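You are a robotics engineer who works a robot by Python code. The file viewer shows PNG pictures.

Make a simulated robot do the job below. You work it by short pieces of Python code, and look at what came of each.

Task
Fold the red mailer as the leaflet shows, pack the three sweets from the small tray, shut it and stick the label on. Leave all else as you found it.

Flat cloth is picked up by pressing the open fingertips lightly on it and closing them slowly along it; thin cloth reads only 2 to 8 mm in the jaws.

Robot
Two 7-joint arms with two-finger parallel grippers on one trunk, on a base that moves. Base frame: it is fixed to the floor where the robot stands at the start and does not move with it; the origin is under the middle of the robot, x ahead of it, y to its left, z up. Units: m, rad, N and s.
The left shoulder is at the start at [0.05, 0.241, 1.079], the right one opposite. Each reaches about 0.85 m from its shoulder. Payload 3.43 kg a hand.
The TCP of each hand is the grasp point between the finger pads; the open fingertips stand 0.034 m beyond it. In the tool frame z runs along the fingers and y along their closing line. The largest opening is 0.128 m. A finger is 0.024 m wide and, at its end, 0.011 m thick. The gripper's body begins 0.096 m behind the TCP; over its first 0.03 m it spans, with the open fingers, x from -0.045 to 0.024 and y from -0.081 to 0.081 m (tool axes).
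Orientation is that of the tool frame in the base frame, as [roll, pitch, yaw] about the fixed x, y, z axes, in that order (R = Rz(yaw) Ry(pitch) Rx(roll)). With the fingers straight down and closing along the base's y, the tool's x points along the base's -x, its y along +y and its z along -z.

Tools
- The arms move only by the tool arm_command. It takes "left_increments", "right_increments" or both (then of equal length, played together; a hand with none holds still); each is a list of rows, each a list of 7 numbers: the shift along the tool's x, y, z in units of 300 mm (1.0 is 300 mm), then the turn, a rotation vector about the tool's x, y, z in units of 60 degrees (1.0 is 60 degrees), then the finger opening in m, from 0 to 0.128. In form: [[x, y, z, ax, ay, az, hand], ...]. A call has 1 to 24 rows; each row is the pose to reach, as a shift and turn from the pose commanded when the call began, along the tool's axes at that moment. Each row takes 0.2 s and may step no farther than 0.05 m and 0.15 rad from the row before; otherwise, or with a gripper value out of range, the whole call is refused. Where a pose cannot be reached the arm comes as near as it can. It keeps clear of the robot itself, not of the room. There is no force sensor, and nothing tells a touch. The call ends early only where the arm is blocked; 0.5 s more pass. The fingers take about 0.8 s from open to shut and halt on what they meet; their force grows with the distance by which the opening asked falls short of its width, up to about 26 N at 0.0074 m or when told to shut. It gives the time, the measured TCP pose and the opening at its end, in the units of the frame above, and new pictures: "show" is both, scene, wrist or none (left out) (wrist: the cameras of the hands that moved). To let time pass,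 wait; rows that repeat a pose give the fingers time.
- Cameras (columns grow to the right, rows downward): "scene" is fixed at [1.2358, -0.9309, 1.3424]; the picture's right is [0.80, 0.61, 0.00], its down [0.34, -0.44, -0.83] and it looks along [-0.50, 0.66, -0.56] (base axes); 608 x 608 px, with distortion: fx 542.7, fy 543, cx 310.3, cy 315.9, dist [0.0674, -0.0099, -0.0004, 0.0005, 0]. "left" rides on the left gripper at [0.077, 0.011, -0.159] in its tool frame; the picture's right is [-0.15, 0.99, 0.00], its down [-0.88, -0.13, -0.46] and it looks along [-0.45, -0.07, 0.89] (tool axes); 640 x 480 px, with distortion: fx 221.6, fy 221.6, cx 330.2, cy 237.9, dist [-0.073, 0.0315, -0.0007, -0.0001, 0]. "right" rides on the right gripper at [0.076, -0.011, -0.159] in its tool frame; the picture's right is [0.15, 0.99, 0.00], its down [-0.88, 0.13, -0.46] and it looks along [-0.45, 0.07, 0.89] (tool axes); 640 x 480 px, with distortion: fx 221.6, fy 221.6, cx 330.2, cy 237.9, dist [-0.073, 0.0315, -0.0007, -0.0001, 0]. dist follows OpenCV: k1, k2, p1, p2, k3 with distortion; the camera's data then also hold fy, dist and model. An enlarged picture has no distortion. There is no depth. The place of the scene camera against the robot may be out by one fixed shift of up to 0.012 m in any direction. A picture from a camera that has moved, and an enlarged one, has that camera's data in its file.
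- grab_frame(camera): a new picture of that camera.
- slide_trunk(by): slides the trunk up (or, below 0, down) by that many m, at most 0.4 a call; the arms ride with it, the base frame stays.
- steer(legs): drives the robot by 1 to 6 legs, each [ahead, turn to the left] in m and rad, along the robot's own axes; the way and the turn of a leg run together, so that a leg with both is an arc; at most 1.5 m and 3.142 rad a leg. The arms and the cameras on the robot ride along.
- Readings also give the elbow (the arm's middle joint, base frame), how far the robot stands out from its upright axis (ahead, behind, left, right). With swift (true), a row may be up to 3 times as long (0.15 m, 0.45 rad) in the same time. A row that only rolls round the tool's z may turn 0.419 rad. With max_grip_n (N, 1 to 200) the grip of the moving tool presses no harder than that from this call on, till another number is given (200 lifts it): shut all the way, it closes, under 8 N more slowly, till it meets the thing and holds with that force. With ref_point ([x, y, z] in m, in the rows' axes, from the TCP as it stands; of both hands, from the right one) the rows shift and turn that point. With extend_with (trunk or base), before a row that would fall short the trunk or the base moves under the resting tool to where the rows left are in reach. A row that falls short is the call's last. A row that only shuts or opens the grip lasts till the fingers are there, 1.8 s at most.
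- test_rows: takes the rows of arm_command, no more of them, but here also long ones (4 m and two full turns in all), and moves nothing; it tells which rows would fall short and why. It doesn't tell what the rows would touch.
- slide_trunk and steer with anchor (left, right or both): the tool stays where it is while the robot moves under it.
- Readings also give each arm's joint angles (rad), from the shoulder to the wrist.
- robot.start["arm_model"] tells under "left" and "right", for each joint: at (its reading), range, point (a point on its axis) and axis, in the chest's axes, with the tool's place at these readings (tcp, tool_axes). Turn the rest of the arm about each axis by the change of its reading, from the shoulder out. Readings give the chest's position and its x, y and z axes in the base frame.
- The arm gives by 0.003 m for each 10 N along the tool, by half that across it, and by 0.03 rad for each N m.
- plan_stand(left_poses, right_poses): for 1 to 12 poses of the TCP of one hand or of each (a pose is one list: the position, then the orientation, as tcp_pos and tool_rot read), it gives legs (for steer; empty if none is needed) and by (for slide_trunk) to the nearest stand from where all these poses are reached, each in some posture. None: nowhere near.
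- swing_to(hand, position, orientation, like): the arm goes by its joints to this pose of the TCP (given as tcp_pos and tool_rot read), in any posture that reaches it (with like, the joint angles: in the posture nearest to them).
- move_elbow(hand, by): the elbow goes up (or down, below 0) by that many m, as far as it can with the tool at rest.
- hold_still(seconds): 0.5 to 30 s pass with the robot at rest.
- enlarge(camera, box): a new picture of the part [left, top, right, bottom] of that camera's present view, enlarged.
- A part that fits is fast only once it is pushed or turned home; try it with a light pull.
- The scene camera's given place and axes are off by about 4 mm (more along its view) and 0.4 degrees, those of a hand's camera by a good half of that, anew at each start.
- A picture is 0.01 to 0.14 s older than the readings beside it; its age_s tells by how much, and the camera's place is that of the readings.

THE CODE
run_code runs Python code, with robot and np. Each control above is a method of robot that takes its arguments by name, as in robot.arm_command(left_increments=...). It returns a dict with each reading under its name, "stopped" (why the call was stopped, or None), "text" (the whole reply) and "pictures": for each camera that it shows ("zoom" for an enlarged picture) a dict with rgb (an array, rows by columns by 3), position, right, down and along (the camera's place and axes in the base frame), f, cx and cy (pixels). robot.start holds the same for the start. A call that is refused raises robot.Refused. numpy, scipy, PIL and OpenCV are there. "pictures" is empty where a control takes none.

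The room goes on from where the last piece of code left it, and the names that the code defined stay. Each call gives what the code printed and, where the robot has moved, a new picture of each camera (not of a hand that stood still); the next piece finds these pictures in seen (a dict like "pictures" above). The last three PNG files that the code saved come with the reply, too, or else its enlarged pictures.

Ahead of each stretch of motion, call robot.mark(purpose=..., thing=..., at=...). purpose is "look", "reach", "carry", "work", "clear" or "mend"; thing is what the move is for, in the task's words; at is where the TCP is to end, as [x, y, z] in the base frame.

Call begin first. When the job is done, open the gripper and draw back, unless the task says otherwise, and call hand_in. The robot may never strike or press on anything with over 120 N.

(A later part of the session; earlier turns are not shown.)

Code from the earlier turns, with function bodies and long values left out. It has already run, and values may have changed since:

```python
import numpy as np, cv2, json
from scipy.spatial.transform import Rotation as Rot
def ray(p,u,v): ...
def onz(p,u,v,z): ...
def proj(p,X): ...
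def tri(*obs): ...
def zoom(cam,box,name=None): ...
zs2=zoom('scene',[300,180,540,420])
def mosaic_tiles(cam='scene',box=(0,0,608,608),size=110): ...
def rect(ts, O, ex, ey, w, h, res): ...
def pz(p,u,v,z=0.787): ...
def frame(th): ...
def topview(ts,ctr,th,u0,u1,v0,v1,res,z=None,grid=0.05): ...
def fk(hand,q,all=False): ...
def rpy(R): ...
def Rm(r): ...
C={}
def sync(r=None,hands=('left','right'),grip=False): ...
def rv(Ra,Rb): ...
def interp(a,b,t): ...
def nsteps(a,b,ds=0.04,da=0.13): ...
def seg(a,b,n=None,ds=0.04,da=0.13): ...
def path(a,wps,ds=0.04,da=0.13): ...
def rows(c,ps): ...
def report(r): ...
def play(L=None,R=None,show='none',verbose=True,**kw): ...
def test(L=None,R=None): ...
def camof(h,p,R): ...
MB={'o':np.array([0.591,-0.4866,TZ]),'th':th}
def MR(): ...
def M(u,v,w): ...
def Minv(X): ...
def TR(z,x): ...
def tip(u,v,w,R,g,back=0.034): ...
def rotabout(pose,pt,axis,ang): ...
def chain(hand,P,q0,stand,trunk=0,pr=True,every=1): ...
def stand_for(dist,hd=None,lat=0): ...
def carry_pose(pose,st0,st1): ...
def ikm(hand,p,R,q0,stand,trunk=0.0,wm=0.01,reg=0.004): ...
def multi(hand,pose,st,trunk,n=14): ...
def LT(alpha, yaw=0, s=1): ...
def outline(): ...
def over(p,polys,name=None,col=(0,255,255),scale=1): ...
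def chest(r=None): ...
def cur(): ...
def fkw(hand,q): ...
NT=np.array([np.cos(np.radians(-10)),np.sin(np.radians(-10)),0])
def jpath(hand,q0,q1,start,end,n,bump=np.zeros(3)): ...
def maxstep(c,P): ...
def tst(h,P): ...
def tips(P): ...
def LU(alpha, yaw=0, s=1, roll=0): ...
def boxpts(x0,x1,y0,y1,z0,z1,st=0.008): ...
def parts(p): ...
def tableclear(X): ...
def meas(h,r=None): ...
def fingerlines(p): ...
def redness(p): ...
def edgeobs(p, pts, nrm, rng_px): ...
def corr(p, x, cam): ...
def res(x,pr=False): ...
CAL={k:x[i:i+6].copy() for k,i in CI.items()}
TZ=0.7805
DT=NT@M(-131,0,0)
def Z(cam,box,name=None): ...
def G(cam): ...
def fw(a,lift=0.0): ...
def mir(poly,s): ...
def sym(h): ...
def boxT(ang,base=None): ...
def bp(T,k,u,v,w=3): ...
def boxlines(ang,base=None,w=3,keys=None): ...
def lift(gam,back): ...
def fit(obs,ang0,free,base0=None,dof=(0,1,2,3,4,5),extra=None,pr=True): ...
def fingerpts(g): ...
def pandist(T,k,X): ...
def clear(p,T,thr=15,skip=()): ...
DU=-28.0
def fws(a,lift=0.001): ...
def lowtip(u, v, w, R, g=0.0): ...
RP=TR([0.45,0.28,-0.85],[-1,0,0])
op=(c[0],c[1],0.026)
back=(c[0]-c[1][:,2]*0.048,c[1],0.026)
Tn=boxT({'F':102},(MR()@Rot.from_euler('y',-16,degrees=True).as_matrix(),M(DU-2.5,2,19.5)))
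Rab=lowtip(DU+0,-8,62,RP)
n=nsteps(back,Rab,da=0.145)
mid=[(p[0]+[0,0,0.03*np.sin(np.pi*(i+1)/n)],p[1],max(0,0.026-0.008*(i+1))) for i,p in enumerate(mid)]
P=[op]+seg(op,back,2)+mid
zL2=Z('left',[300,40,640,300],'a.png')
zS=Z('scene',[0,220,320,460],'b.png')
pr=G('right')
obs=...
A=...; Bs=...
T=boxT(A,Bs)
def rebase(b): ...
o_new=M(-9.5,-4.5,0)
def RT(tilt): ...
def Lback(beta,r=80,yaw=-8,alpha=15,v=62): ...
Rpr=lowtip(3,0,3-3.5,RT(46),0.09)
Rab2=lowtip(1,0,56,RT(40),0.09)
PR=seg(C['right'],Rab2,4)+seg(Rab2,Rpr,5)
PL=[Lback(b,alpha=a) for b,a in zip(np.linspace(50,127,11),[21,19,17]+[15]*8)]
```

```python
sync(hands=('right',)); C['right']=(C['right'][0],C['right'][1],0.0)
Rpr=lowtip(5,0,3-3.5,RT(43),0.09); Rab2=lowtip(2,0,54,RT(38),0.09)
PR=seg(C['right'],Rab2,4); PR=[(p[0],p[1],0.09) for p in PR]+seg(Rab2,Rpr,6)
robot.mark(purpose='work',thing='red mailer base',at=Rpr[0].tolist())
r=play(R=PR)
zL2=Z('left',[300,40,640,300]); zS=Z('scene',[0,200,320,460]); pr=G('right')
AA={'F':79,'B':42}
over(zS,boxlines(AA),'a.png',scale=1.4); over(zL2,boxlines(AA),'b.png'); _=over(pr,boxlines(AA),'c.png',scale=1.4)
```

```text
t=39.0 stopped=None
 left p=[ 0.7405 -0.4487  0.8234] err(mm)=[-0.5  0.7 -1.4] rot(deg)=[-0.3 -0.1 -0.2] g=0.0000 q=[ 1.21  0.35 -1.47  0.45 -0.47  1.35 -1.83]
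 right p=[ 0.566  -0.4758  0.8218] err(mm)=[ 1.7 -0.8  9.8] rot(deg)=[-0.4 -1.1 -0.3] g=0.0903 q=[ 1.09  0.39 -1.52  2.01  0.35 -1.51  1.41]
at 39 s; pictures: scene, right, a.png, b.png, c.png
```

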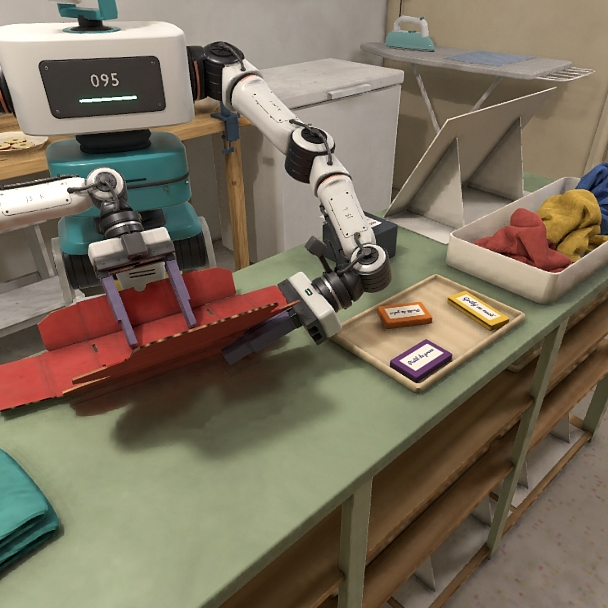

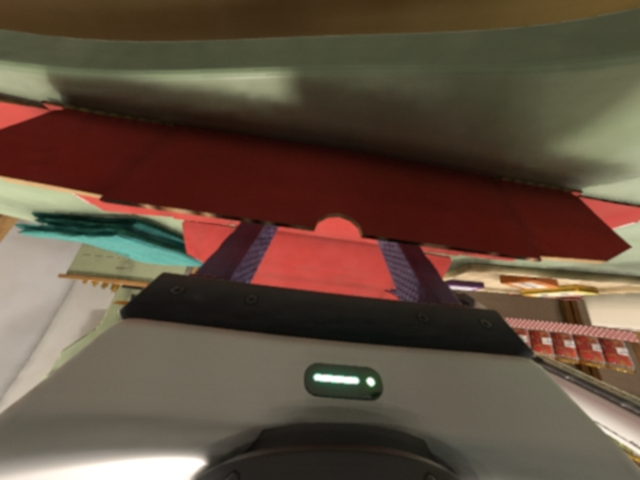

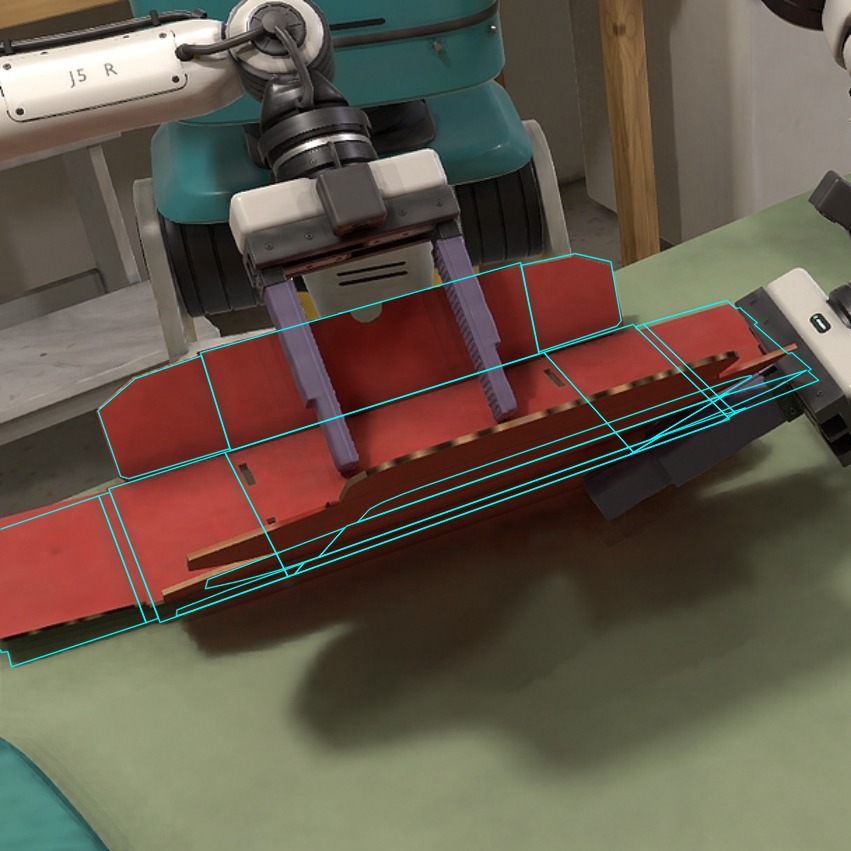

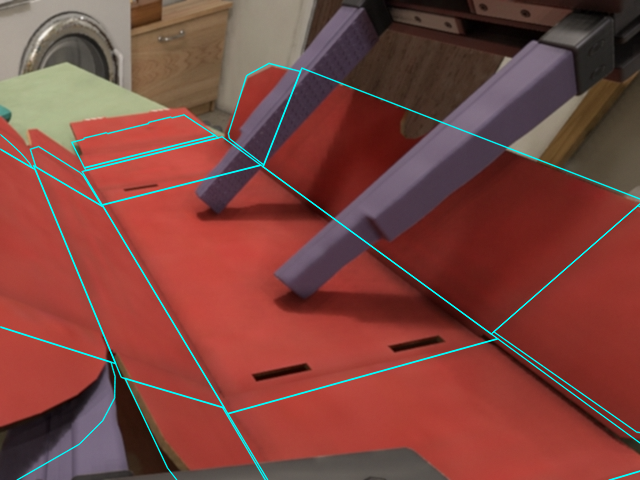

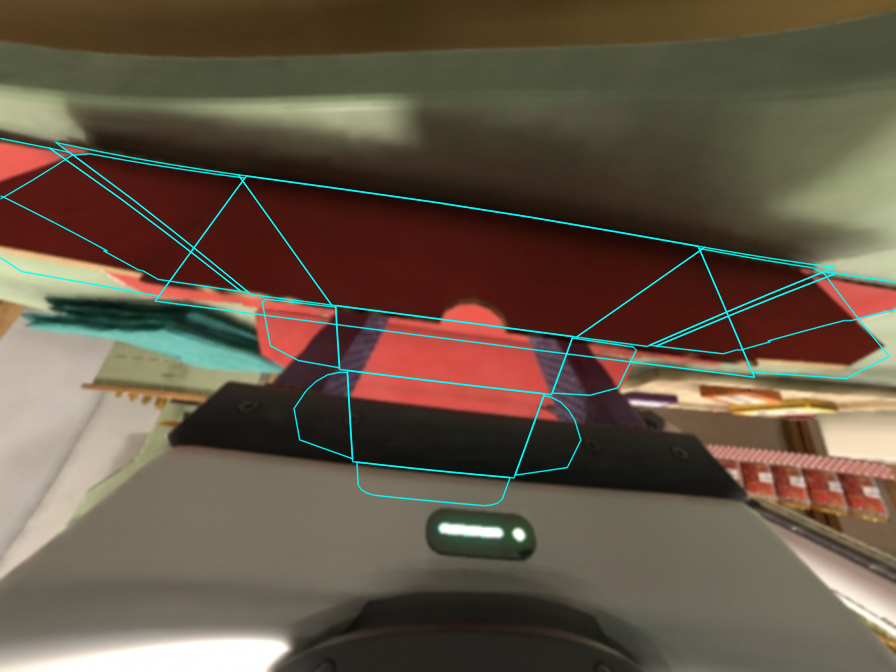

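```python
print(r['text'])
s=1/1.4
obs=[(zS,'base',(-36,-102),(247*s,475*s)),(zS,'base',(-36,102),(555*s,378*s)),(zS,'FR',(-121,-170),(98*s,409*s)),(zS,'FL',(-121,170),(611*s,262*s)),(zS,'DR',(246,-157.5),(188*s,556*s)),(zS,'DL',(246,157.5),(795*s,345*s)),(zS,'BR',(121,-170),(163*s,592*s)),
(zL2,'base',(36,102),(282,373)),(zL2,'base',(-36,102),(417,344)),(zL2,'base',(36,-102),(141,187)),(zL2,'FR',(-121,-170),(248,75)),(zL2,'IR',(63.5,-252),(70,123)),(zL2,'D',(139,98),(110,353))]
A,Bs=fit(obs,{'F':79,'B':40},['F','B','D'])
T=boxT(A,Bs); mR=meas('right'); mL=meas('left')
for k,uv in[('base',(-70.5,-109)),('base',(-70.5,109)),('base',(70.5,-109)),('base',(70.5,109)),('D',(138.5,98))]: print(k,uv,np.round(Minv(bp(T,k,*uv,0))))
print(clear(mR,T,25),clear(mL,T,10))
z1=Z('right',[200,170,480,330],'a.png'); z2=Z('left',[250,150,410,310],'b.png'); z3=Z('scene',[200,270,340,400],'c.png')
```

```text
t: 39.0
left_tcp_pos: [0.7405, -0.4487, 0.8234]
left_tool_rot: [-3.129, -1.173, -2.111]
left_gripper_width: 0.0
left_joint angles: [1.208, 0.354, -1.473, 0.447, -0.469, 1.346, -1.831]
left_elbow: [0.6087, -0.108, 1.0098]
right_tcp_pos: [0.566, -0.4758, 0.8218]
right_tool_rot: [3.141, 0.77, 2.783]
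right_gripper_width: 0.0903
right_joint angles: [1.089, 0.386, -1.517, 2.012, 0.353, -1.51, 1.407]
right_elbow: [0.2478, -0.67, 0.978]
right joints allow a turn about the tool's z of: [2.443, -5.411]
trunk travel left (down, up): [-0.284, 0.117]
robot x, y, heading: [0.1579, -0.2201, -0.544]
stands out: [0.681, 0.28, 0.387, 0.393]
chest position: [0.1575, -0.217, 1.1132]
chest axes: [[0.8548, -0.519, 0.0008], [0.519, 0.8548, -0.0001], [-0.0007, 0.0005, 1.0]]
  res DR (246, -157.5) [ 0.2 -3.7]
  res DL (246, 157.5) [2.7 0.8]
  res IR (63.5, -252) [0.1 7.6]
  res D (139, 98) [-1.8 -5.6]
{'F': 80.7, 'B': 38.4, 'D': 1.3} base at [ 2.5 -1.4  5.7] rot [-0.2 -4.8 -0.6] rms 2.17
base (-70.5, -109) [ -69. -110.    0.]
base (-70.5, 109) [-67. 108.  -1.]
base (70.5, -109) [  72. -111.   12.]
base (70.5, 109) [ 74. 107.  11.]
D (138.5, 98) [125.  95.  59.]
{'finger-table': 9, 'finger-base': 1, 'finger-F': 18} {'finger-B': -1, 'finger-D': 2, 'finger-BL': 1, 'finger-DL': -1, 'body-DL': 6}
at 39 s; pictures: a.png, b.png, c.png
```

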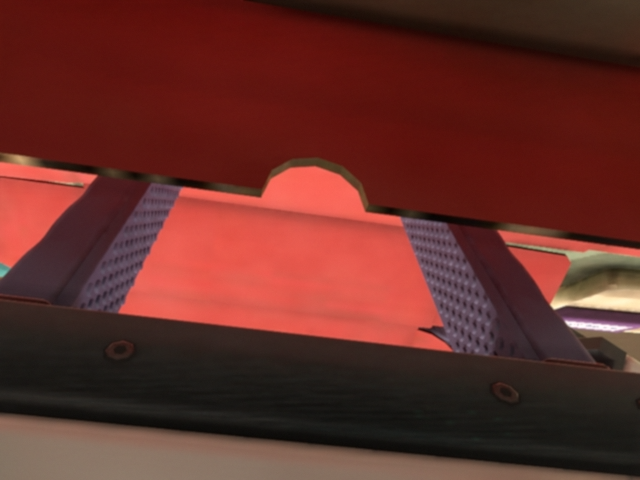

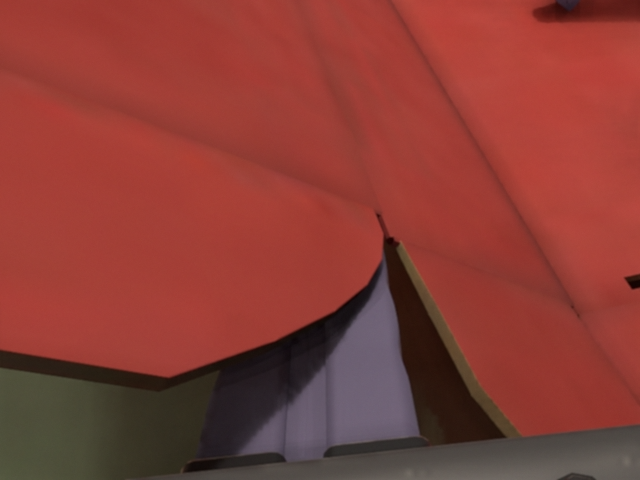

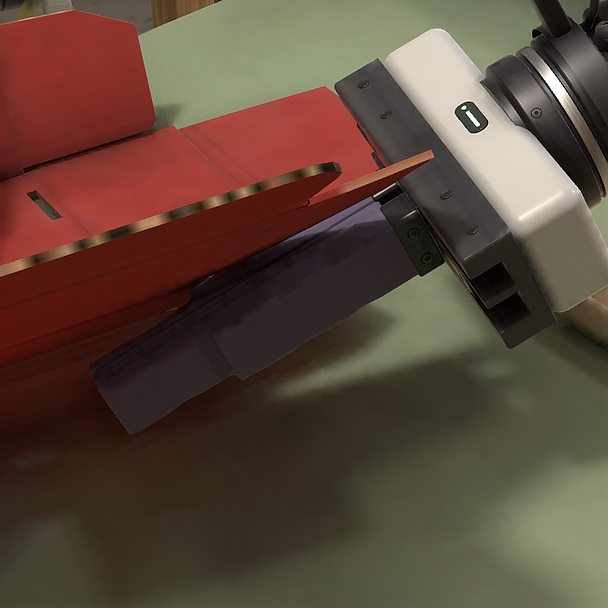

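```python
r2=robot.grab_frame(camera='right'); print(r2['text']); print(Minv(r2['pictures']['right']['position']))
print(Minv(C['right'][0]),Minv(r2['right_tcp_pos']) if 'right_tcp_pos' in r2 else None)
print(tst('right',[C['right']]))
z3=Z('scene',[50,170,210,330],'c.png')
```

```text
taken
[-182.1583   -9.911   101.6   ]
[-18.1879   0.      31.5023] None
every row is in reach
at 39 s; pictures: scene, c.png
```

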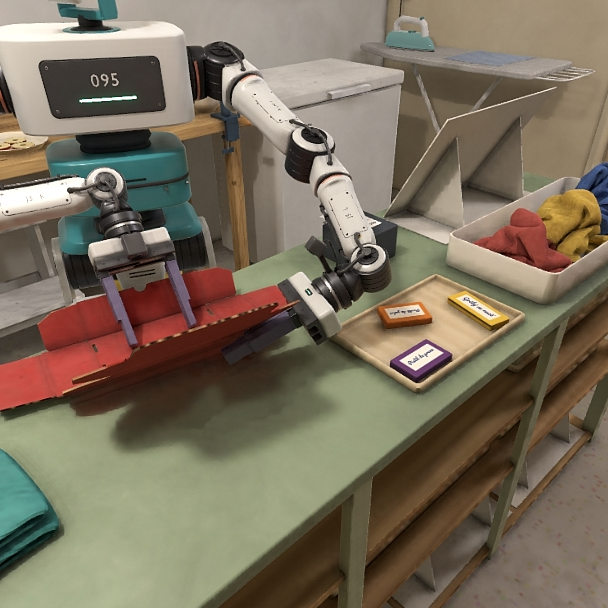

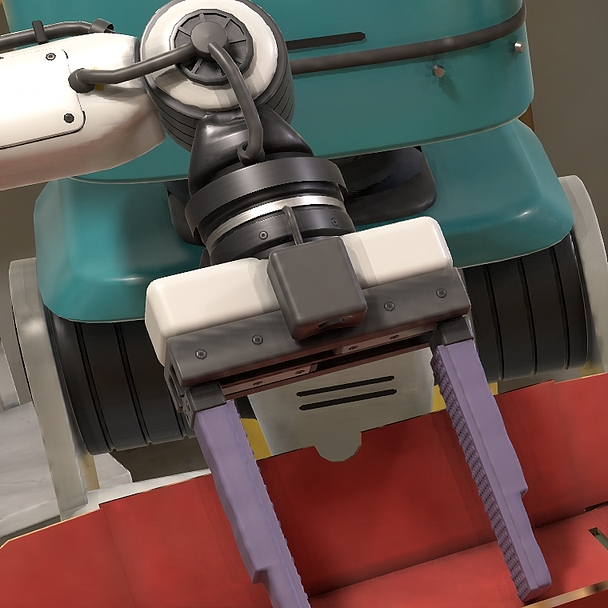

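```python
PL=[Lback(b,r=rr,alpha=a,yaw=-10,v=58) for b,a,rr in zip(np.linspace(56,127,10),[21,19,17]+[15]*7,[58,58,59,60,61,62,62,62,62,62])]
Rpr2=(Rpr[0]-[0,0,0.002],Rpr[1],0.09)
PR=[C['right']]*2+seg(C['right'],Rpr2,2)
print(tips(PL),tst('left',PL))
robot.mark(purpose='work',thing='red mailer back wall',at=PL[-1][0].tolist())
r=play(L=PL,R=PR)
zL2=Z('left',[260,0,640,300]); zS=Z('scene',[0,170,320,460])
AA={'F':79,'B':127}
over(zS,boxlines(AA),'a.png',scale=1.4); _=over(zL2,boxlines(AA),'b.png')
```

```text
[(122, 58, 38), (115, 58, 46), (108, 58, 53), (98, 58, 59), (88, 58, 63), (80, 58, 66), (72, 58, 67), (64, 58, 67), (56, 58, 66), (48, 58, 64)] every row is in reach
t=41.4 stopped=None
 left p=[ 0.6645 -0.4152  0.855 ] err(mm)=[ 1.6 -0.1  2.1] rot(deg)=[-0.  -0.5  0.4] g=0.0000 q=[ 1.12  0.74 -1.45  1.21 -0.38  1.02 -1.77]
 right p=[ 0.5648 -0.4724  0.817 ] err(mm)=[0.5 2.6 7. ] rot(deg)=[-0.1 -0.3  0.3] g=0.0904 q=[ 1.09  0.39 -1.52  2.01  0.36 -1.5   1.4 ]
at 41 s; pictures: scene, right, left, a.png, b.png
```

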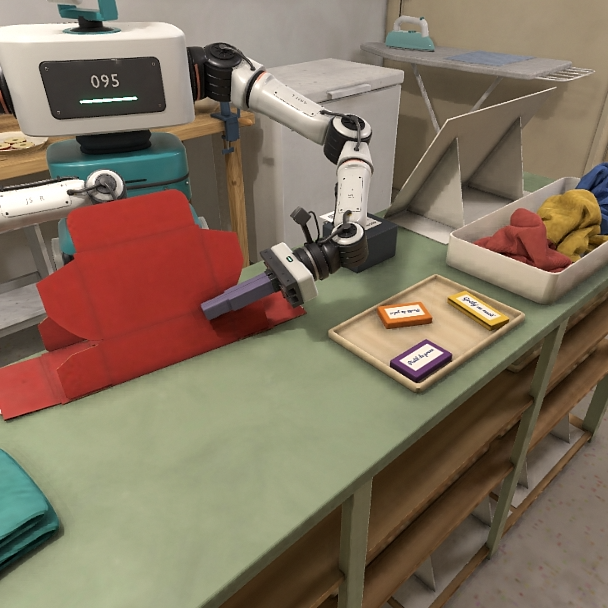

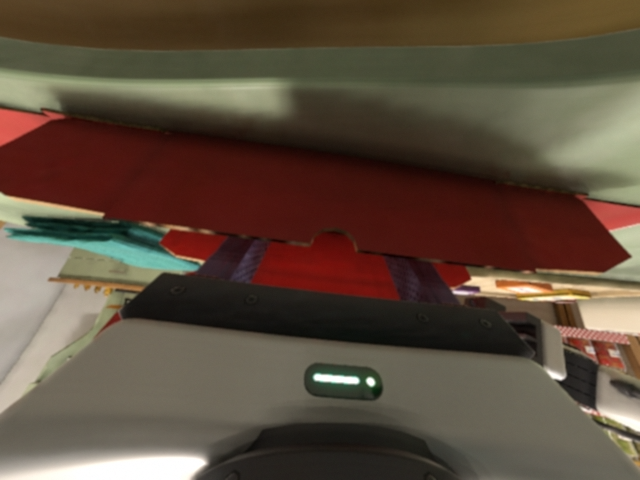

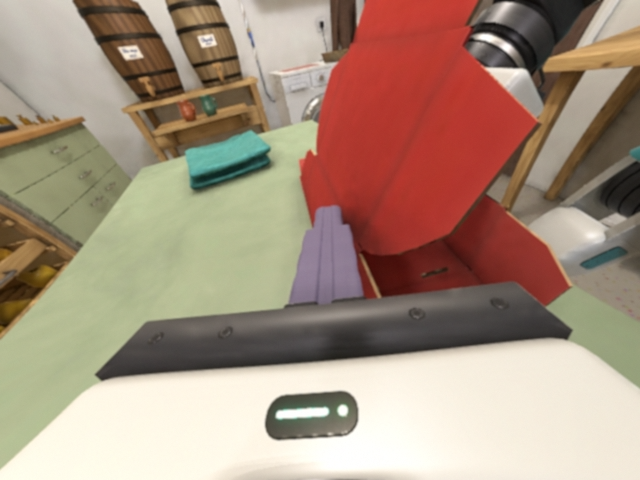

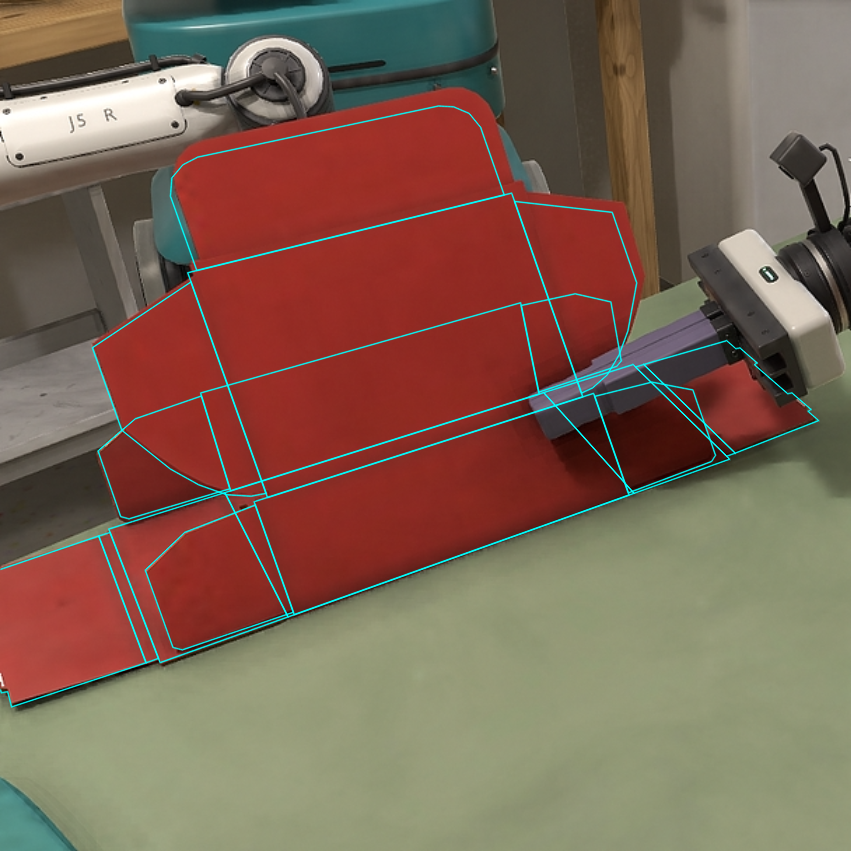

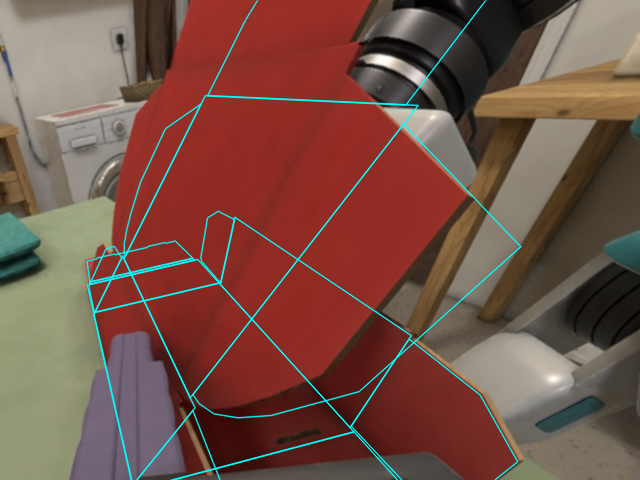

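```python
s=1/1.4
obs=[(zS,'IR',(63.5,-252),(13*s,702*s)),(zS,'IL',(63.5,252),(816*s,418*s)),(zS,'SR',(70.5,-178.5),(162*s,658*s)),(zS,'FR',(-121,-170),(97*s,452*s)),(zS,'DR',(246,-157.5,1.5),(92*s,343*s)),(zS,'DL',(246,157.5,1.5),(624*s,203*s)),(zS,'BR',(121,-170,1.5),(147*s,569*s)),(zS,'D',(273.5,98,1.5),(522*s,182*s)),
(zL2,'base',(-36,102),(299,436)),(zL2,'FL',(-121,170),(518,462)),(zL2,'DL',(246,157.5,0),(468,194)),(zL2,'DL',(198,157.5,0),(322,375)),(zL2,'D',(273.5,98,0),(362,45)),(zL2,'BR',(121,-170,1.5),(90,258))]
A,Bs=fit(obs,{'F':79,'B':122},['F','B','D','DL'],dof=(0,1,2,5))
T=boxT(A,Bs); print(clear(meas('right'),T,25),clear(meas('left'),T,10))
```

```text
res DL (198, 157.5, 0) [-3.5  0.1]
  res BR (121, -170, 1.5) [  2.4 -16. ]
{'F': 83.5, 'B': 110.1, 'D': 12.6, 'DL': 1.7} base at [-2.2  0.5  0.4] rot [0.  0.  0.5] rms 3.21
{'finger-table': 4, 'finger-base': 1, 'finger-F': 9} {'finger-B': -1, 'finger-D': -1, 'finger-BL': -1, 'finger-DL': -1}
at 41 s; pictures: none, as the robot has not moved
```

```python
A,Bs=fit(obs[:-1],{'F':79,'B':122},['F','B','DL'],dof=(0,1,2,5))
print(tips([meas('left')]))
```

```text
{'F': 82.8, 'B': 118.3, 'DL': -0.6} base at [-2.7  0.4 -0.6] rot [0.  0.  0.3] rms 0.68
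[(50, 58, 66)]
at 41 s; pictures: none, as the robot has not moved
```

```python
rebase(Bs)
def Lb(beta,r=62,**k): return Lback(beta,r=r,yaw=-10,v=58,**k)
print(tips([C['left'],Lb(124.5),Lb(134)]))
Lear=tip(97,146,36,LU(20,-8),0.0)
PL=[Lb(129.5),Lb(134.5),Lb(134.5),Lb(118),Lb(100)]+[tip(90,75,62,LU(16,-10),0),tip(97,110,50,LU(18,-9),0),Lear]
print(tips(PL),tst('left',PL),maxstep(C['left'],PL)); print(clear(meas('right'),boxT({'F':82,'B':129}),20),[clear(p,boxT({'F':82,'B':88}),10) for p in PL[-3:]])
r=play(L=PL)
zL2=Z('left',[260,0,640,300]); zS=Z('scene',[0,170,320,460])
AA={'F':82,'B':90}
over(zS,boxlines(AA),'a.png',scale=1.4); _=over(zL2,boxlines(AA),'b.png')
```

```text
[(51, 57, 64), (50, 58, 64), (41, 58, 60)]
[(45, 58, 63), (40, 58, 60), (40, 58, 60), (57, 58, 66), (75, 58, 67), (90, 75, 62), (97, 110, 50), (97, 146, 36)] every row is in reach (np.float64(0.038), np.float64(0.039))
{'finger-table': 4, 'finger-base': 1, 'finger-F': 11, 'body-D': 8, 'body-K': 9, 'body-DL': 17} [{'finger-B': 3, 'finger-D': 3, 'finger-BL': 7, 'finger-DL': 5}, {}, {}]
t=43.6 stopped=None
 left p=[ 0.735  -0.3469  0.828 ] err(mm)=[ 0.2  0.7 -0.1] rot(deg)=[-0.1  0.  -0.1] g=0.0000 q=[ 1.13  0.75 -1.46  0.92 -0.4   1.25 -1.84]
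 right p=[ 0.5647 -0.4723  0.8168] err(mm)=[0.4 2.7 6.8] rot(deg)=[-0.1 -0.3  0.2] g=0.0904 q=[ 1.08  0.39 -1.52  2.01  0.36 -1.5   1.4 ]
at 44 s; pictures: scene, left, a.png, b.png
```

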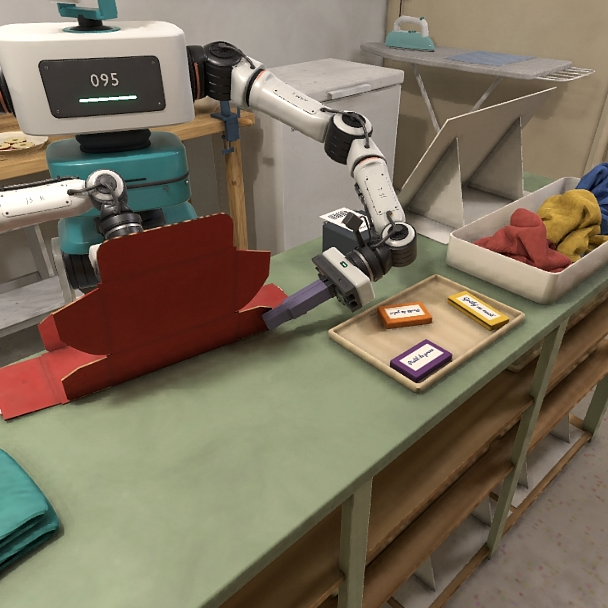

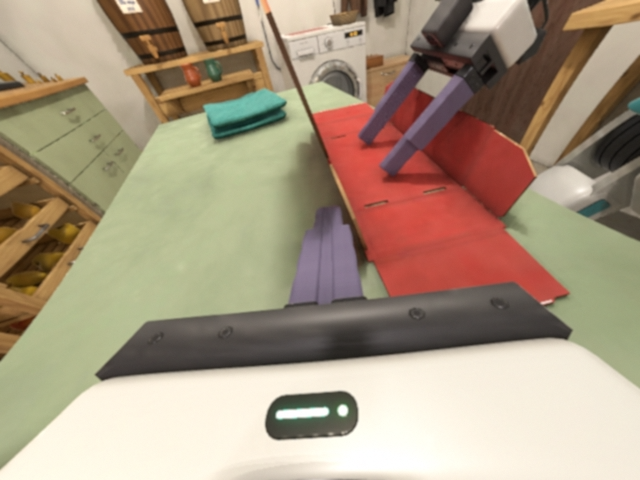

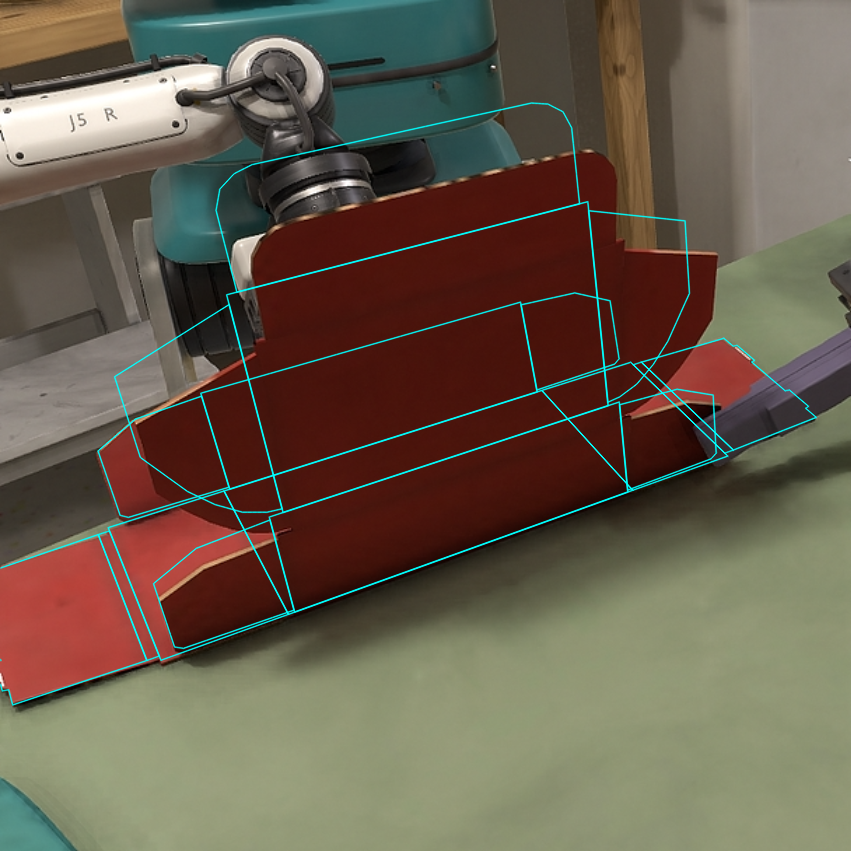

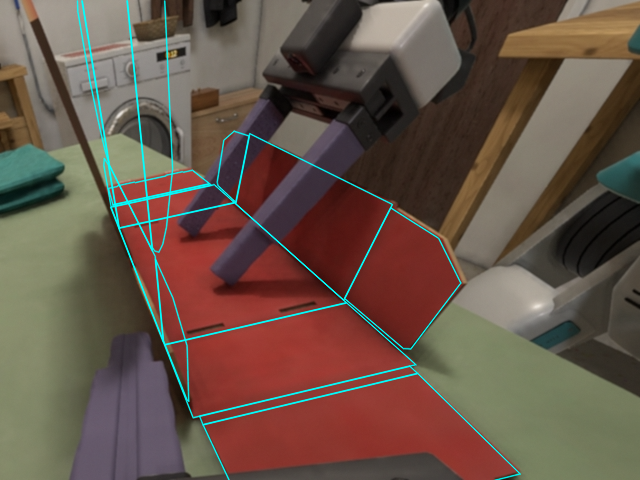

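```python
s=1/1.4
obs=[(zS,'DR',(246,-157.5,1.5),(136*s,423*s)),(zS,'DL',(246,157.5,1.5),(716*s,253*s)),(zS,'BR',(121,-170,1.5),(160*s,598*s)),(zS,'D',(273.5,98,1.5),(624*s,240*s)),(zS,'BL',(121,170,1.5),(719*s,405*s)),(zS,'B',(138.5,105.5,1.5),(633*s,416*s)),(zS,'BR',(134,-145,1.5),(202*s,567*s)),(zL2,'FL',(-121,170),(461,283))]
A,Bs=fit(obs,{'F':82,'B':78},['F','B','D','BL'],dof=())
print(clear(meas('left'),boxT(A),15))
z1=Z('left',[290,130,420,290],'a.png')
```

```text
{'F': 81.6, 'B': 77.0, 'D': 0.8, 'BL': 1.8} base at [0. 0. 0.] rot [0. 0. 0.] rms 0.74
{'finger-BL': 3}
at 44 s; pictures: a.png
```

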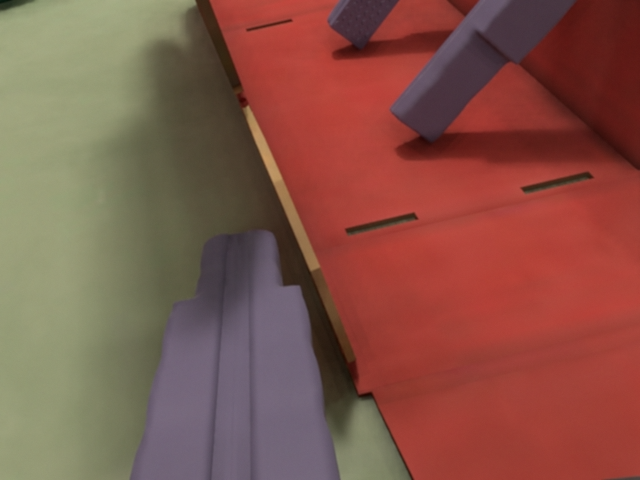

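```python
q2=corr(zs2,CAL['scene'],'scene')
pb=[onz(q2,*uv,TZ) for uv in[(60,193),(149,235),(243,188)]]; print('printer bottom',np.round(pb,4))
o_,d_=ray(q2,150,156); h=(o_+d_*((pb[1]-o_)[:2]@d_[:2])/(d_[:2]@d_[:2]))[2]; print('top',h)
tb=onz(q2,302,541,TZ); o_,d_=ray(q2,302,521); ht=(o_+d_*((tb-o_)[:2]@d_[:2])/(d_[:2]@d_[:2]))[2]; print('tray top',ht)
tt=[onz(q2,*uv,ht) for uv in[(74,381),(302,526),(571,339),(346,237)]]; print(np.round(tt,4))
qs=corr(robot.start['pictures']['scene'],CAL['scene'],'scene'); print('cloth',onz(qs,60,532,TZ),onz(qs,57,515,TZ+0.03),onz(qs,0,447,TZ+0.03),onz(qs,0,575,TZ))
def obox(a,b,c,z1):
    a,b,c=[np.array(p,float)[:2] for p in(a,b,c)]; e1=a-b;l1=np.linalg.norm(e1);e1/=l1; e2=np.array([-e1[1],e1[0]]); e2*=np.sign(e2@(c-b)); return (b,e1,e2,l1,e2@(c-b),z1)
OBS={'printer':obox(*pb,h+0.004),'tray':obox(tt[0],tt[1],tt[2],TZ+0.026),'cloth':obox([0.585,-0.765],[0.78,-0.785],[0.76,-1.0],TZ+0.04),
     'label':obox([0.582,-0.04],[0.70,-0.064],[0.715,0.012],h+0.006)}
def obsdist(o,X):
    b,e1,e2,l1,l2,z1=o; Y=X[:,:2]-b; a=Y@e1; c=Y@e2
    d=np.stack([np.maximum(-a,a-l1),np.maximum(-c,c-l2),X[:,2]-z1],1)
    return (np.linalg.norm(np.maximum(d,0),axis=1)+np.minimum(d.max(1),0)).min()*1000
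_clear=clear
def clear(p,T,thr=15,skip=()):
    out=_clear(p,T,thr,skip)
    for nm,X in parts(p).items():
        for k,o in OBS.items():
            d=obsdist(o,X)
            if d<thr: out[nm+'-'+k]=round(d)
    return out
def hands(pl,pr_):
    from scipy.spatial import cKDTree
    a=np.concatenate(list(parts(pl).values()));b=np.concatenate(list(parts(pr_).values())); return round(cKDTree(a).query(b)[0].min()*1000)
def earpose(phi,fb,s,wall,rho=42,w=36,alpha=20,yaw=None):
    # fb: +1 back, -1 front; s: +1 left, -1 right
    f=np.radians(phi); u0=70.5+(w-3)/np.tan(np.radians(wall)); 
    e=np.array([-np.sin(f),np.cos(f)]); n_=np.array([np.cos(f),np.sin(f)]); c=np.array([u0,105.5])+rho*e+15*n_
    if yaw is None: yaw=-8*fb
    R=LU(alpha,yaw,s); return tip(fb*c[0],s*c[1],w,R,0.0,back=0.026)
print(np.round([Minv(p) for p in pb]))
Rpr3=lowtip(32,-16,3-4.0,RT(18),0.07)
PE=[earpose(f,1,1,wl) for f,wl in zip(np.linspace(10,136,10),np.linspace(82,80,10))]
print(tips(PE),tst('left',PE))
for f,p in list(zip(np.linspace(10,136,10),PE))[::3]: print(round(f),clear(p,boxT({'F':82,'B':81,'BL':f})),hands(p,Rpr3))
print(clear(Rpr3,boxT({'F':130,'B':90,'BL':136}),25))
```

```text
printer bottom [[ 0.6162 -0.0661  0.7805]
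 [ 0.7177 -0.0817  0.7805]
 [ 0.7377  0.0369  0.7805]]
top 0.8517628559921689
tray top 0.7958539351534244
[[ 0.8006 -0.3039  0.7959]
 [ 0.9928 -0.3427  0.7959]
 [ 1.051  -0.0513  0.7959]
 [ 0.8585 -0.0138  0.7959]]
cloth [ 0.7732 -0.7921  0.7805] [ 0.7761 -0.7895  0.8105] [ 0.6282 -0.7753  0.8105] [ 0.7689 -0.8569  0.7805]
[[-106.  402.    0.]
 [  -5.  422.    0.]
 [ -27.  540.    0.]]
[(82, 142, 33), (71, 143, 33), (60, 140, 33), (51, 136, 33), (42, 129, 33), (36, 120, 33), (32, 110, 33), (30, 99, 33), (32, 89, 33), (35, 78, 33)] every row is in reach
10 {'finger-BL': -1, 'body-tray': 9} 113
52 {'finger-BL': -1, 'body-tray': 9} 100
94 {'finger-BL': -1} 72
136 {'finger-BL': -1} 41
{'finger-table': -1, 'finger-base': -1, 'finger-BL': 24}
at 44 s; pictures: scene
```

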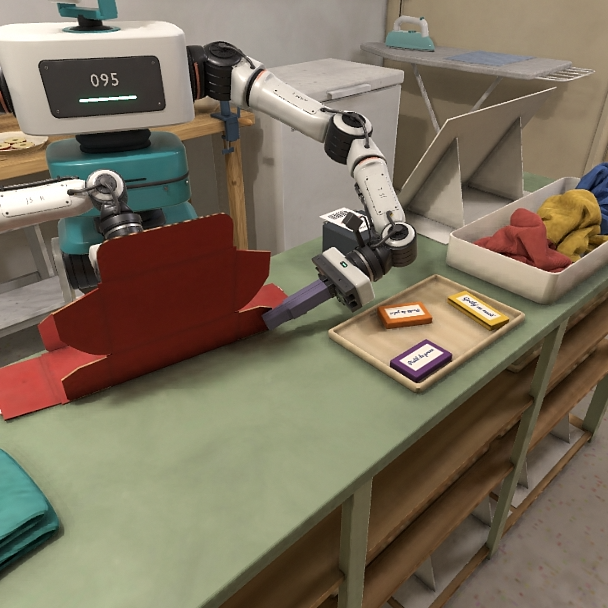

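```python
Rpr3=lowtip(32,-16,-1.0,RT(18),0.07); Rup=(Rpr3[0]+[0,0,0.016],Rpr3[1],0.07)
c=C['right']; cu=(c[0]+[0,0,0.016],c[1],0.09)
PR=[cu]+seg(cu,Rup,4)+seg(Rup,Rpr3,2)
print(tst('right',PR),maxstep(c,PR))
robot.mark(purpose='reach',thing='red mailer base',at=Rpr3[0].tolist())
r=play(R=PR)
robot.mark(purpose='work',thing='red mailer back-left ear',at=PE[-1][0].tolist())
Lout=tip(22,150,38,LU(21,-4),0.0)
PL=PE+[PE[-1]]+seg(PE[-1],Lout,3)
if not r['stopped']: r=play(L=PL)
zL2=Z('left',[180,40,560,300]); pr=G('right')
AA={'F':82,'B':77,'BL':90}
over(zL2,boxlines(AA),'a.png',scale=1.4); zR=Z('right',[330,60,610,290]); _=over(zR,boxlines(AA),'b.png',scale=1.4)
```

```text
every row is in reach (np.float64(0.016), np.float64(0.109))
t=45.2 stopped=None
 left p=[ 0.7349 -0.347   0.8299] err(mm)=[0.1 0.6 1.8] rot(deg)=[-0.1  0.  -0.1] g=0.0000 q=[ 1.13  0.75 -1.46  0.92 -0.4   1.25 -1.83]
 right p=[ 0.5923 -0.4996  0.8188] err(mm)=[-1.4  2.8  4. ] rot(deg)=[ 0.2  0.3 -0.3] g=0.0701 q=[ 1.21  0.27 -1.33  1.58  0.96 -1.54  1.04]
t=48.9 stopped=None
 left p=[ 0.6639 -0.3175  0.8305] err(mm)=[ 0.3 -0.  -0.2] rot(deg)=[-0.  -0.2 -0.1] g=0.0000 q=[ 1.04  1.05 -1.46  1.47 -0.42  0.92 -1.78]
 right p=[ 0.5922 -0.4998  0.8187] err(mm)=[-1.5  2.6  3.9] rot(deg)=[ 0.2  0.4 -0.2] g=0.0701 q=[ 1.21  0.27 -1.33  1.58  0.96 -1.55  1.03]
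at 49 s; pictures: scene, right, left, a.png, b.png
```

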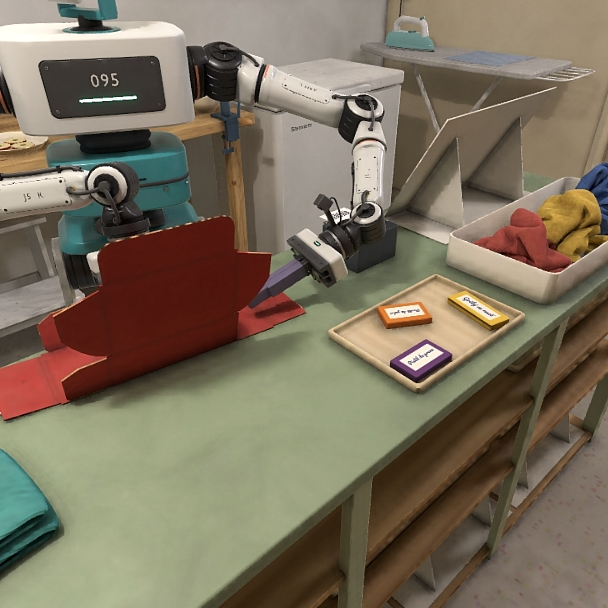

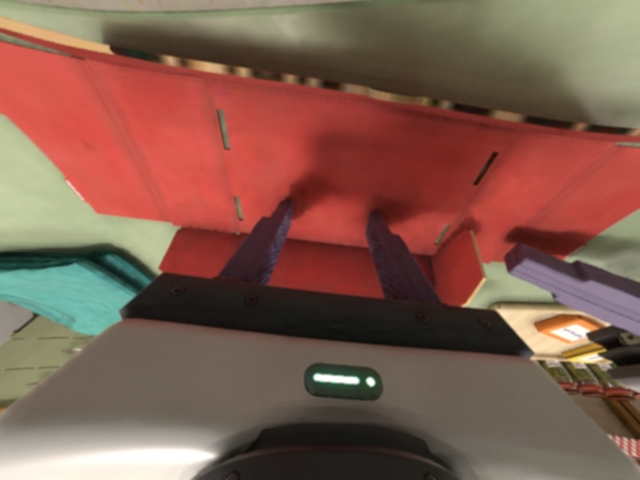

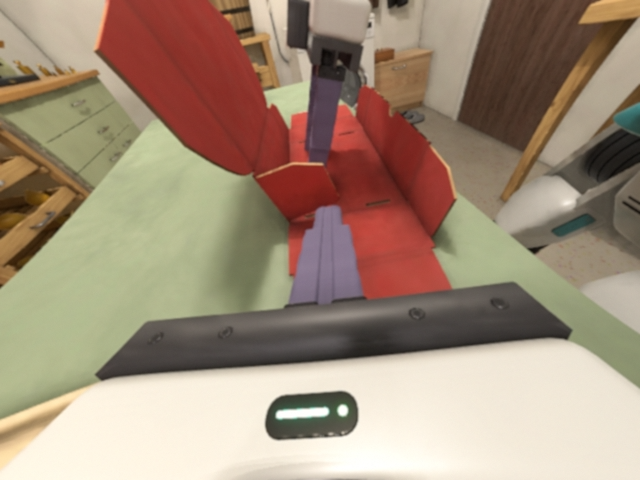

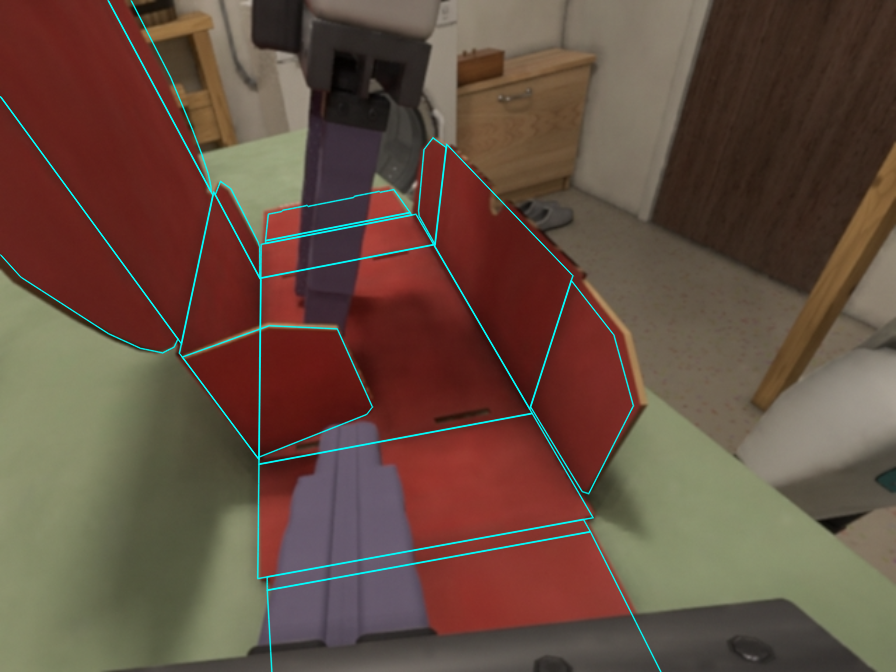

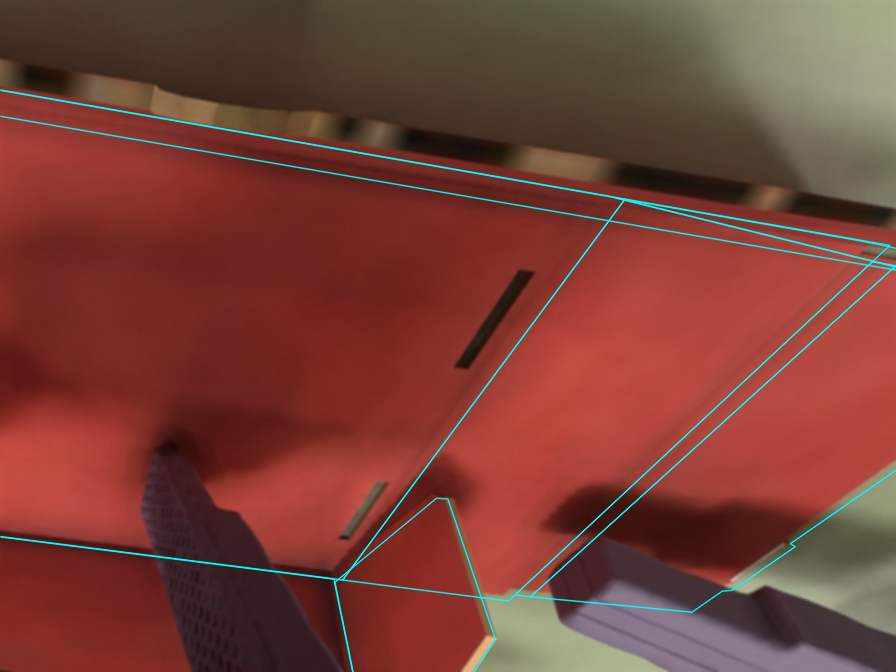

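```python
def Lfront(beta,r=54,yaw=14,alpha=16,v=58):
    b=np.radians(beta); d=3+11*abs(np.sin(b))+11*abs(np.cos(b))
    return tip(-(70.5+r*np.cos(b)+d*np.sin(b)),v,3+r*np.sin(b)-d*np.cos(b),LU(alpha,yaw),0.0)
def smooth(a,wps,n,it=2):
    # corner-rounded path through waypoints, n rows
    P=[a]+list(wps)
    for _ in range(it):
        Q=[P[0]]
        for i in range(len(P)-1):
            if i>0: Q.append(interp(P[i],P[i+1],0.25))
            if i<len(P)-2: Q.append(interp(P[i],P[i+1],0.75))
        P=Q+[P[-1]]
    d=[max(np.linalg.norm(P[i+1][0]-P[i][0])/0.04,np.linalg.norm(rv(P[i][1],P[i+1][1]))/0.13,1e-6) for i in range(len(P)-1)]
    cs=np.r_[0,np.cumsum(d)]; n=n or int(np.ceil(cs[-1])); out=[]
    for t in np.linspace(0,cs[-1],n+1)[1:]:
        i=min(len(d)-1,np.searchsorted(cs,t)-1); out.append(interp(P[i],P[i+1],(t-cs[i])/d[i]))
    return out
Tc=boxT({'F':80,'B':77,'BL':90})
Pa=smooth(C['left'],[tip(-40,196,52,LU(20,6),0),tip(-112,196,56,LU(18,14),0),tip(-104,58,54,LU(16,14),0)],10)
Pb=[Lfront(b) for b in np.linspace(86,136,6)]
Lfe=tip(-100,150,36,LU(20,8),0.0)
Pc=[Pb[-1],Lfront(115),Lfront(92),tip(-98,75,52,LU(16,13),0),tip(-101,112,44,LU(18,11),0),Lfe]
print(tips(Pa+Pb+Pc),maxstep(C['left'],Pa+Pb+Pc),tst('left',Pa+Pb+Pc))
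print([clear(p,Tc,14) for p in Pa]); print(clear(Pb[-1],boxT({'F':130,'B':77,'BL':90})),hands(Pb[-1],C['right']),[clear(p,boxT({'F':88,'B':77,'BL':90}),12) for p in Pc[-3:]])
```

```text
[(1, 165, 43), (-20, 180, 47), (-43, 191, 51), (-68, 196, 54), (-93, 191, 55), (-106, 168, 55), (-108, 141, 55), (-107, 113, 55), (-106, 86, 54), (-104, 58, 54), (-89, 58, 56), (-80, 58, 58), (-72, 58, 59), (-63, 58, 59), (-54, 58, 57), (-45, 58, 54), (-45, 58, 54), (-64, 58, 59), (-83, 58, 57), (-98, 75, 52), (-101, 112, 44), (-100, 150, 36)] (np.float64(0.0386), np.float64(0.063)) every row is in reach
[{'body-printer': 11}, {'body-printer': 7, 'body-label': 12}, {'body-printer': 3, 'body-label': 7}, {'body-printer': 3, 'body-label': 7}, {'body-printer': 1, 'body-label': 5}, {'finger-FL': 14, 'body-printer': 9, 'body-label': 8}, {'finger-FL': 12, 'body-label': 12}, {'finger-F': 14, 'finger-FL': 11}, {'finger-F': 10, 'finger-FL': 14}, {'finger-F': 8}]
{'finger-F': -1, 'finger-FL': 7} 36 [{'finger-F': 11}, {'body-printer': 12}, {'body-printer': 1, 'body-label': 5}]
at 49 s; pictures: scene
```

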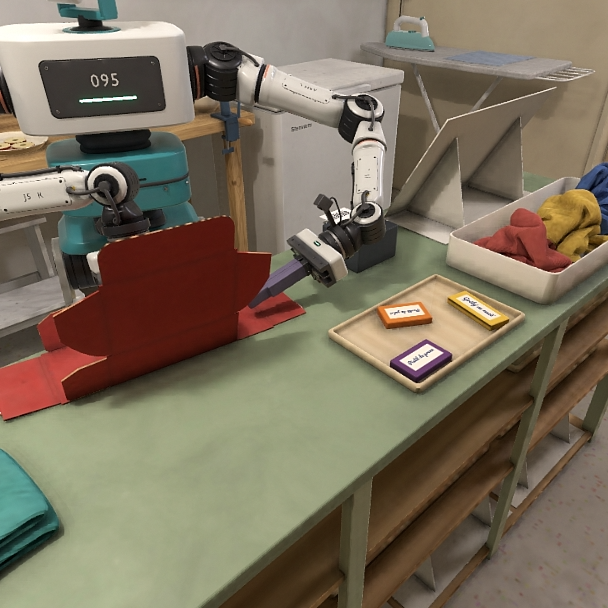

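```python
Pa=smooth(C['left'],[tip(-35,145,96,LU(26,4),0),tip(-112,125,100,LU(30,14),0),tip(-103,58,54,LU(28,14),0)],8)
Pb=[Lfront(b,alpha=28) for b in np.linspace(86,136,6)]
Lfe=tip(-98,147,35,LU(33,8),0.0)
Pc=[Pb[-1],Lfront(115,alpha=28),Lfront(92,alpha=28),tip(-97,75,52,LU(29,13),0),tip(-99,112,44,LU(31,11),0),Lfe]
print(tips(Pa),maxstep(C['left'],Pa+Pb+Pc),tst('left',Pa+Pb+Pc))
print([clear(p,Tc,25) for p in Pa]); print(clear(Pb[-1],boxT({'F':130,'B':77,'BL':90})),[hands(p,C['right']) for p in Pa+Pb],[clear(p,boxT({'F':88,'B':77,'BL':90}),25) for p in Pc[-3:]])
```

```text
[(3, 148, 58), (-18, 146, 77), (-41, 142, 91), (-67, 137, 98), (-92, 127, 97), (-107, 107, 87), (-106, 82, 71), (-103, 58, 54)] (np.float64(0.0373), np.float64(0.065)) every row is in reach
[{}, {}, {}, {'finger-FL': 22}, {'finger-FL': 21}, {'finger-F': 17, 'finger-FL': 16}, {'finger-F': 11, 'finger-FL': 15}, {'finger-F': 7, 'finger-FL': 13}]
{'finger-F': -1, 'finger-FL': 14} [96, 83, 75, 73, 78, 74, 75, 77, 66, 58, 51, 46, 41, 35] [{'finger-F': 10, 'finger-FL': 15}, {'finger-F': 12, 'finger-FL': 12}, {'finger-FL': 11}]
at 49 s; pictures: scene
```

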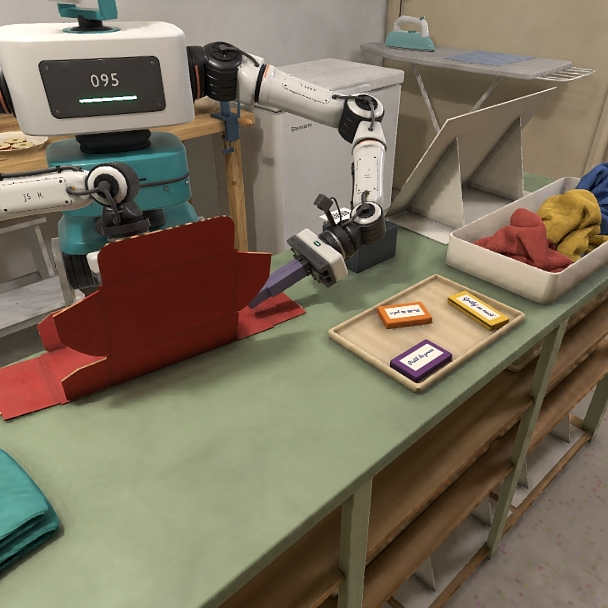

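```python
Rpr4=(Rpr3[0]-[0,0,0.0015],Rpr3[1],0.07)
robot.mark(purpose='work',thing='red mailer front wall',at=Pb[-1][0].tolist())
r=play(L=Pa+Pb,R=seg(C['right'],Rpr4,6))
zL2=Z('left',[130,20,500,300]); pr=G('right')
AA={'F':129,'B':77,'BL':90}
over(zL2,boxlines(AA),'a.png',scale=1.4); _=over(pr,boxlines(AA),'b.png',scale=1.6)
```

```text
t=52.2 stopped=None
 left p=[ 0.5597 -0.3801  0.8503] err(mm)=[-0.2  0.4 -0. ] rot(deg)=[-0.3  0.2 -0.2] g=0.0000 q=[ 1.33  1.08 -1.86  2.14 -2.04  0.13  0.09]
 right p=[ 0.5949 -0.5015  0.8193] err(mm)=[1.2 0.9 6. ] rot(deg)=[ 0.1 -0.2 -0.5] g=0.0702 q=[ 1.2   0.27 -1.34  1.58  0.94 -1.54  1.04]
at 52 s; pictures: scene, left, a.png, b.png
```

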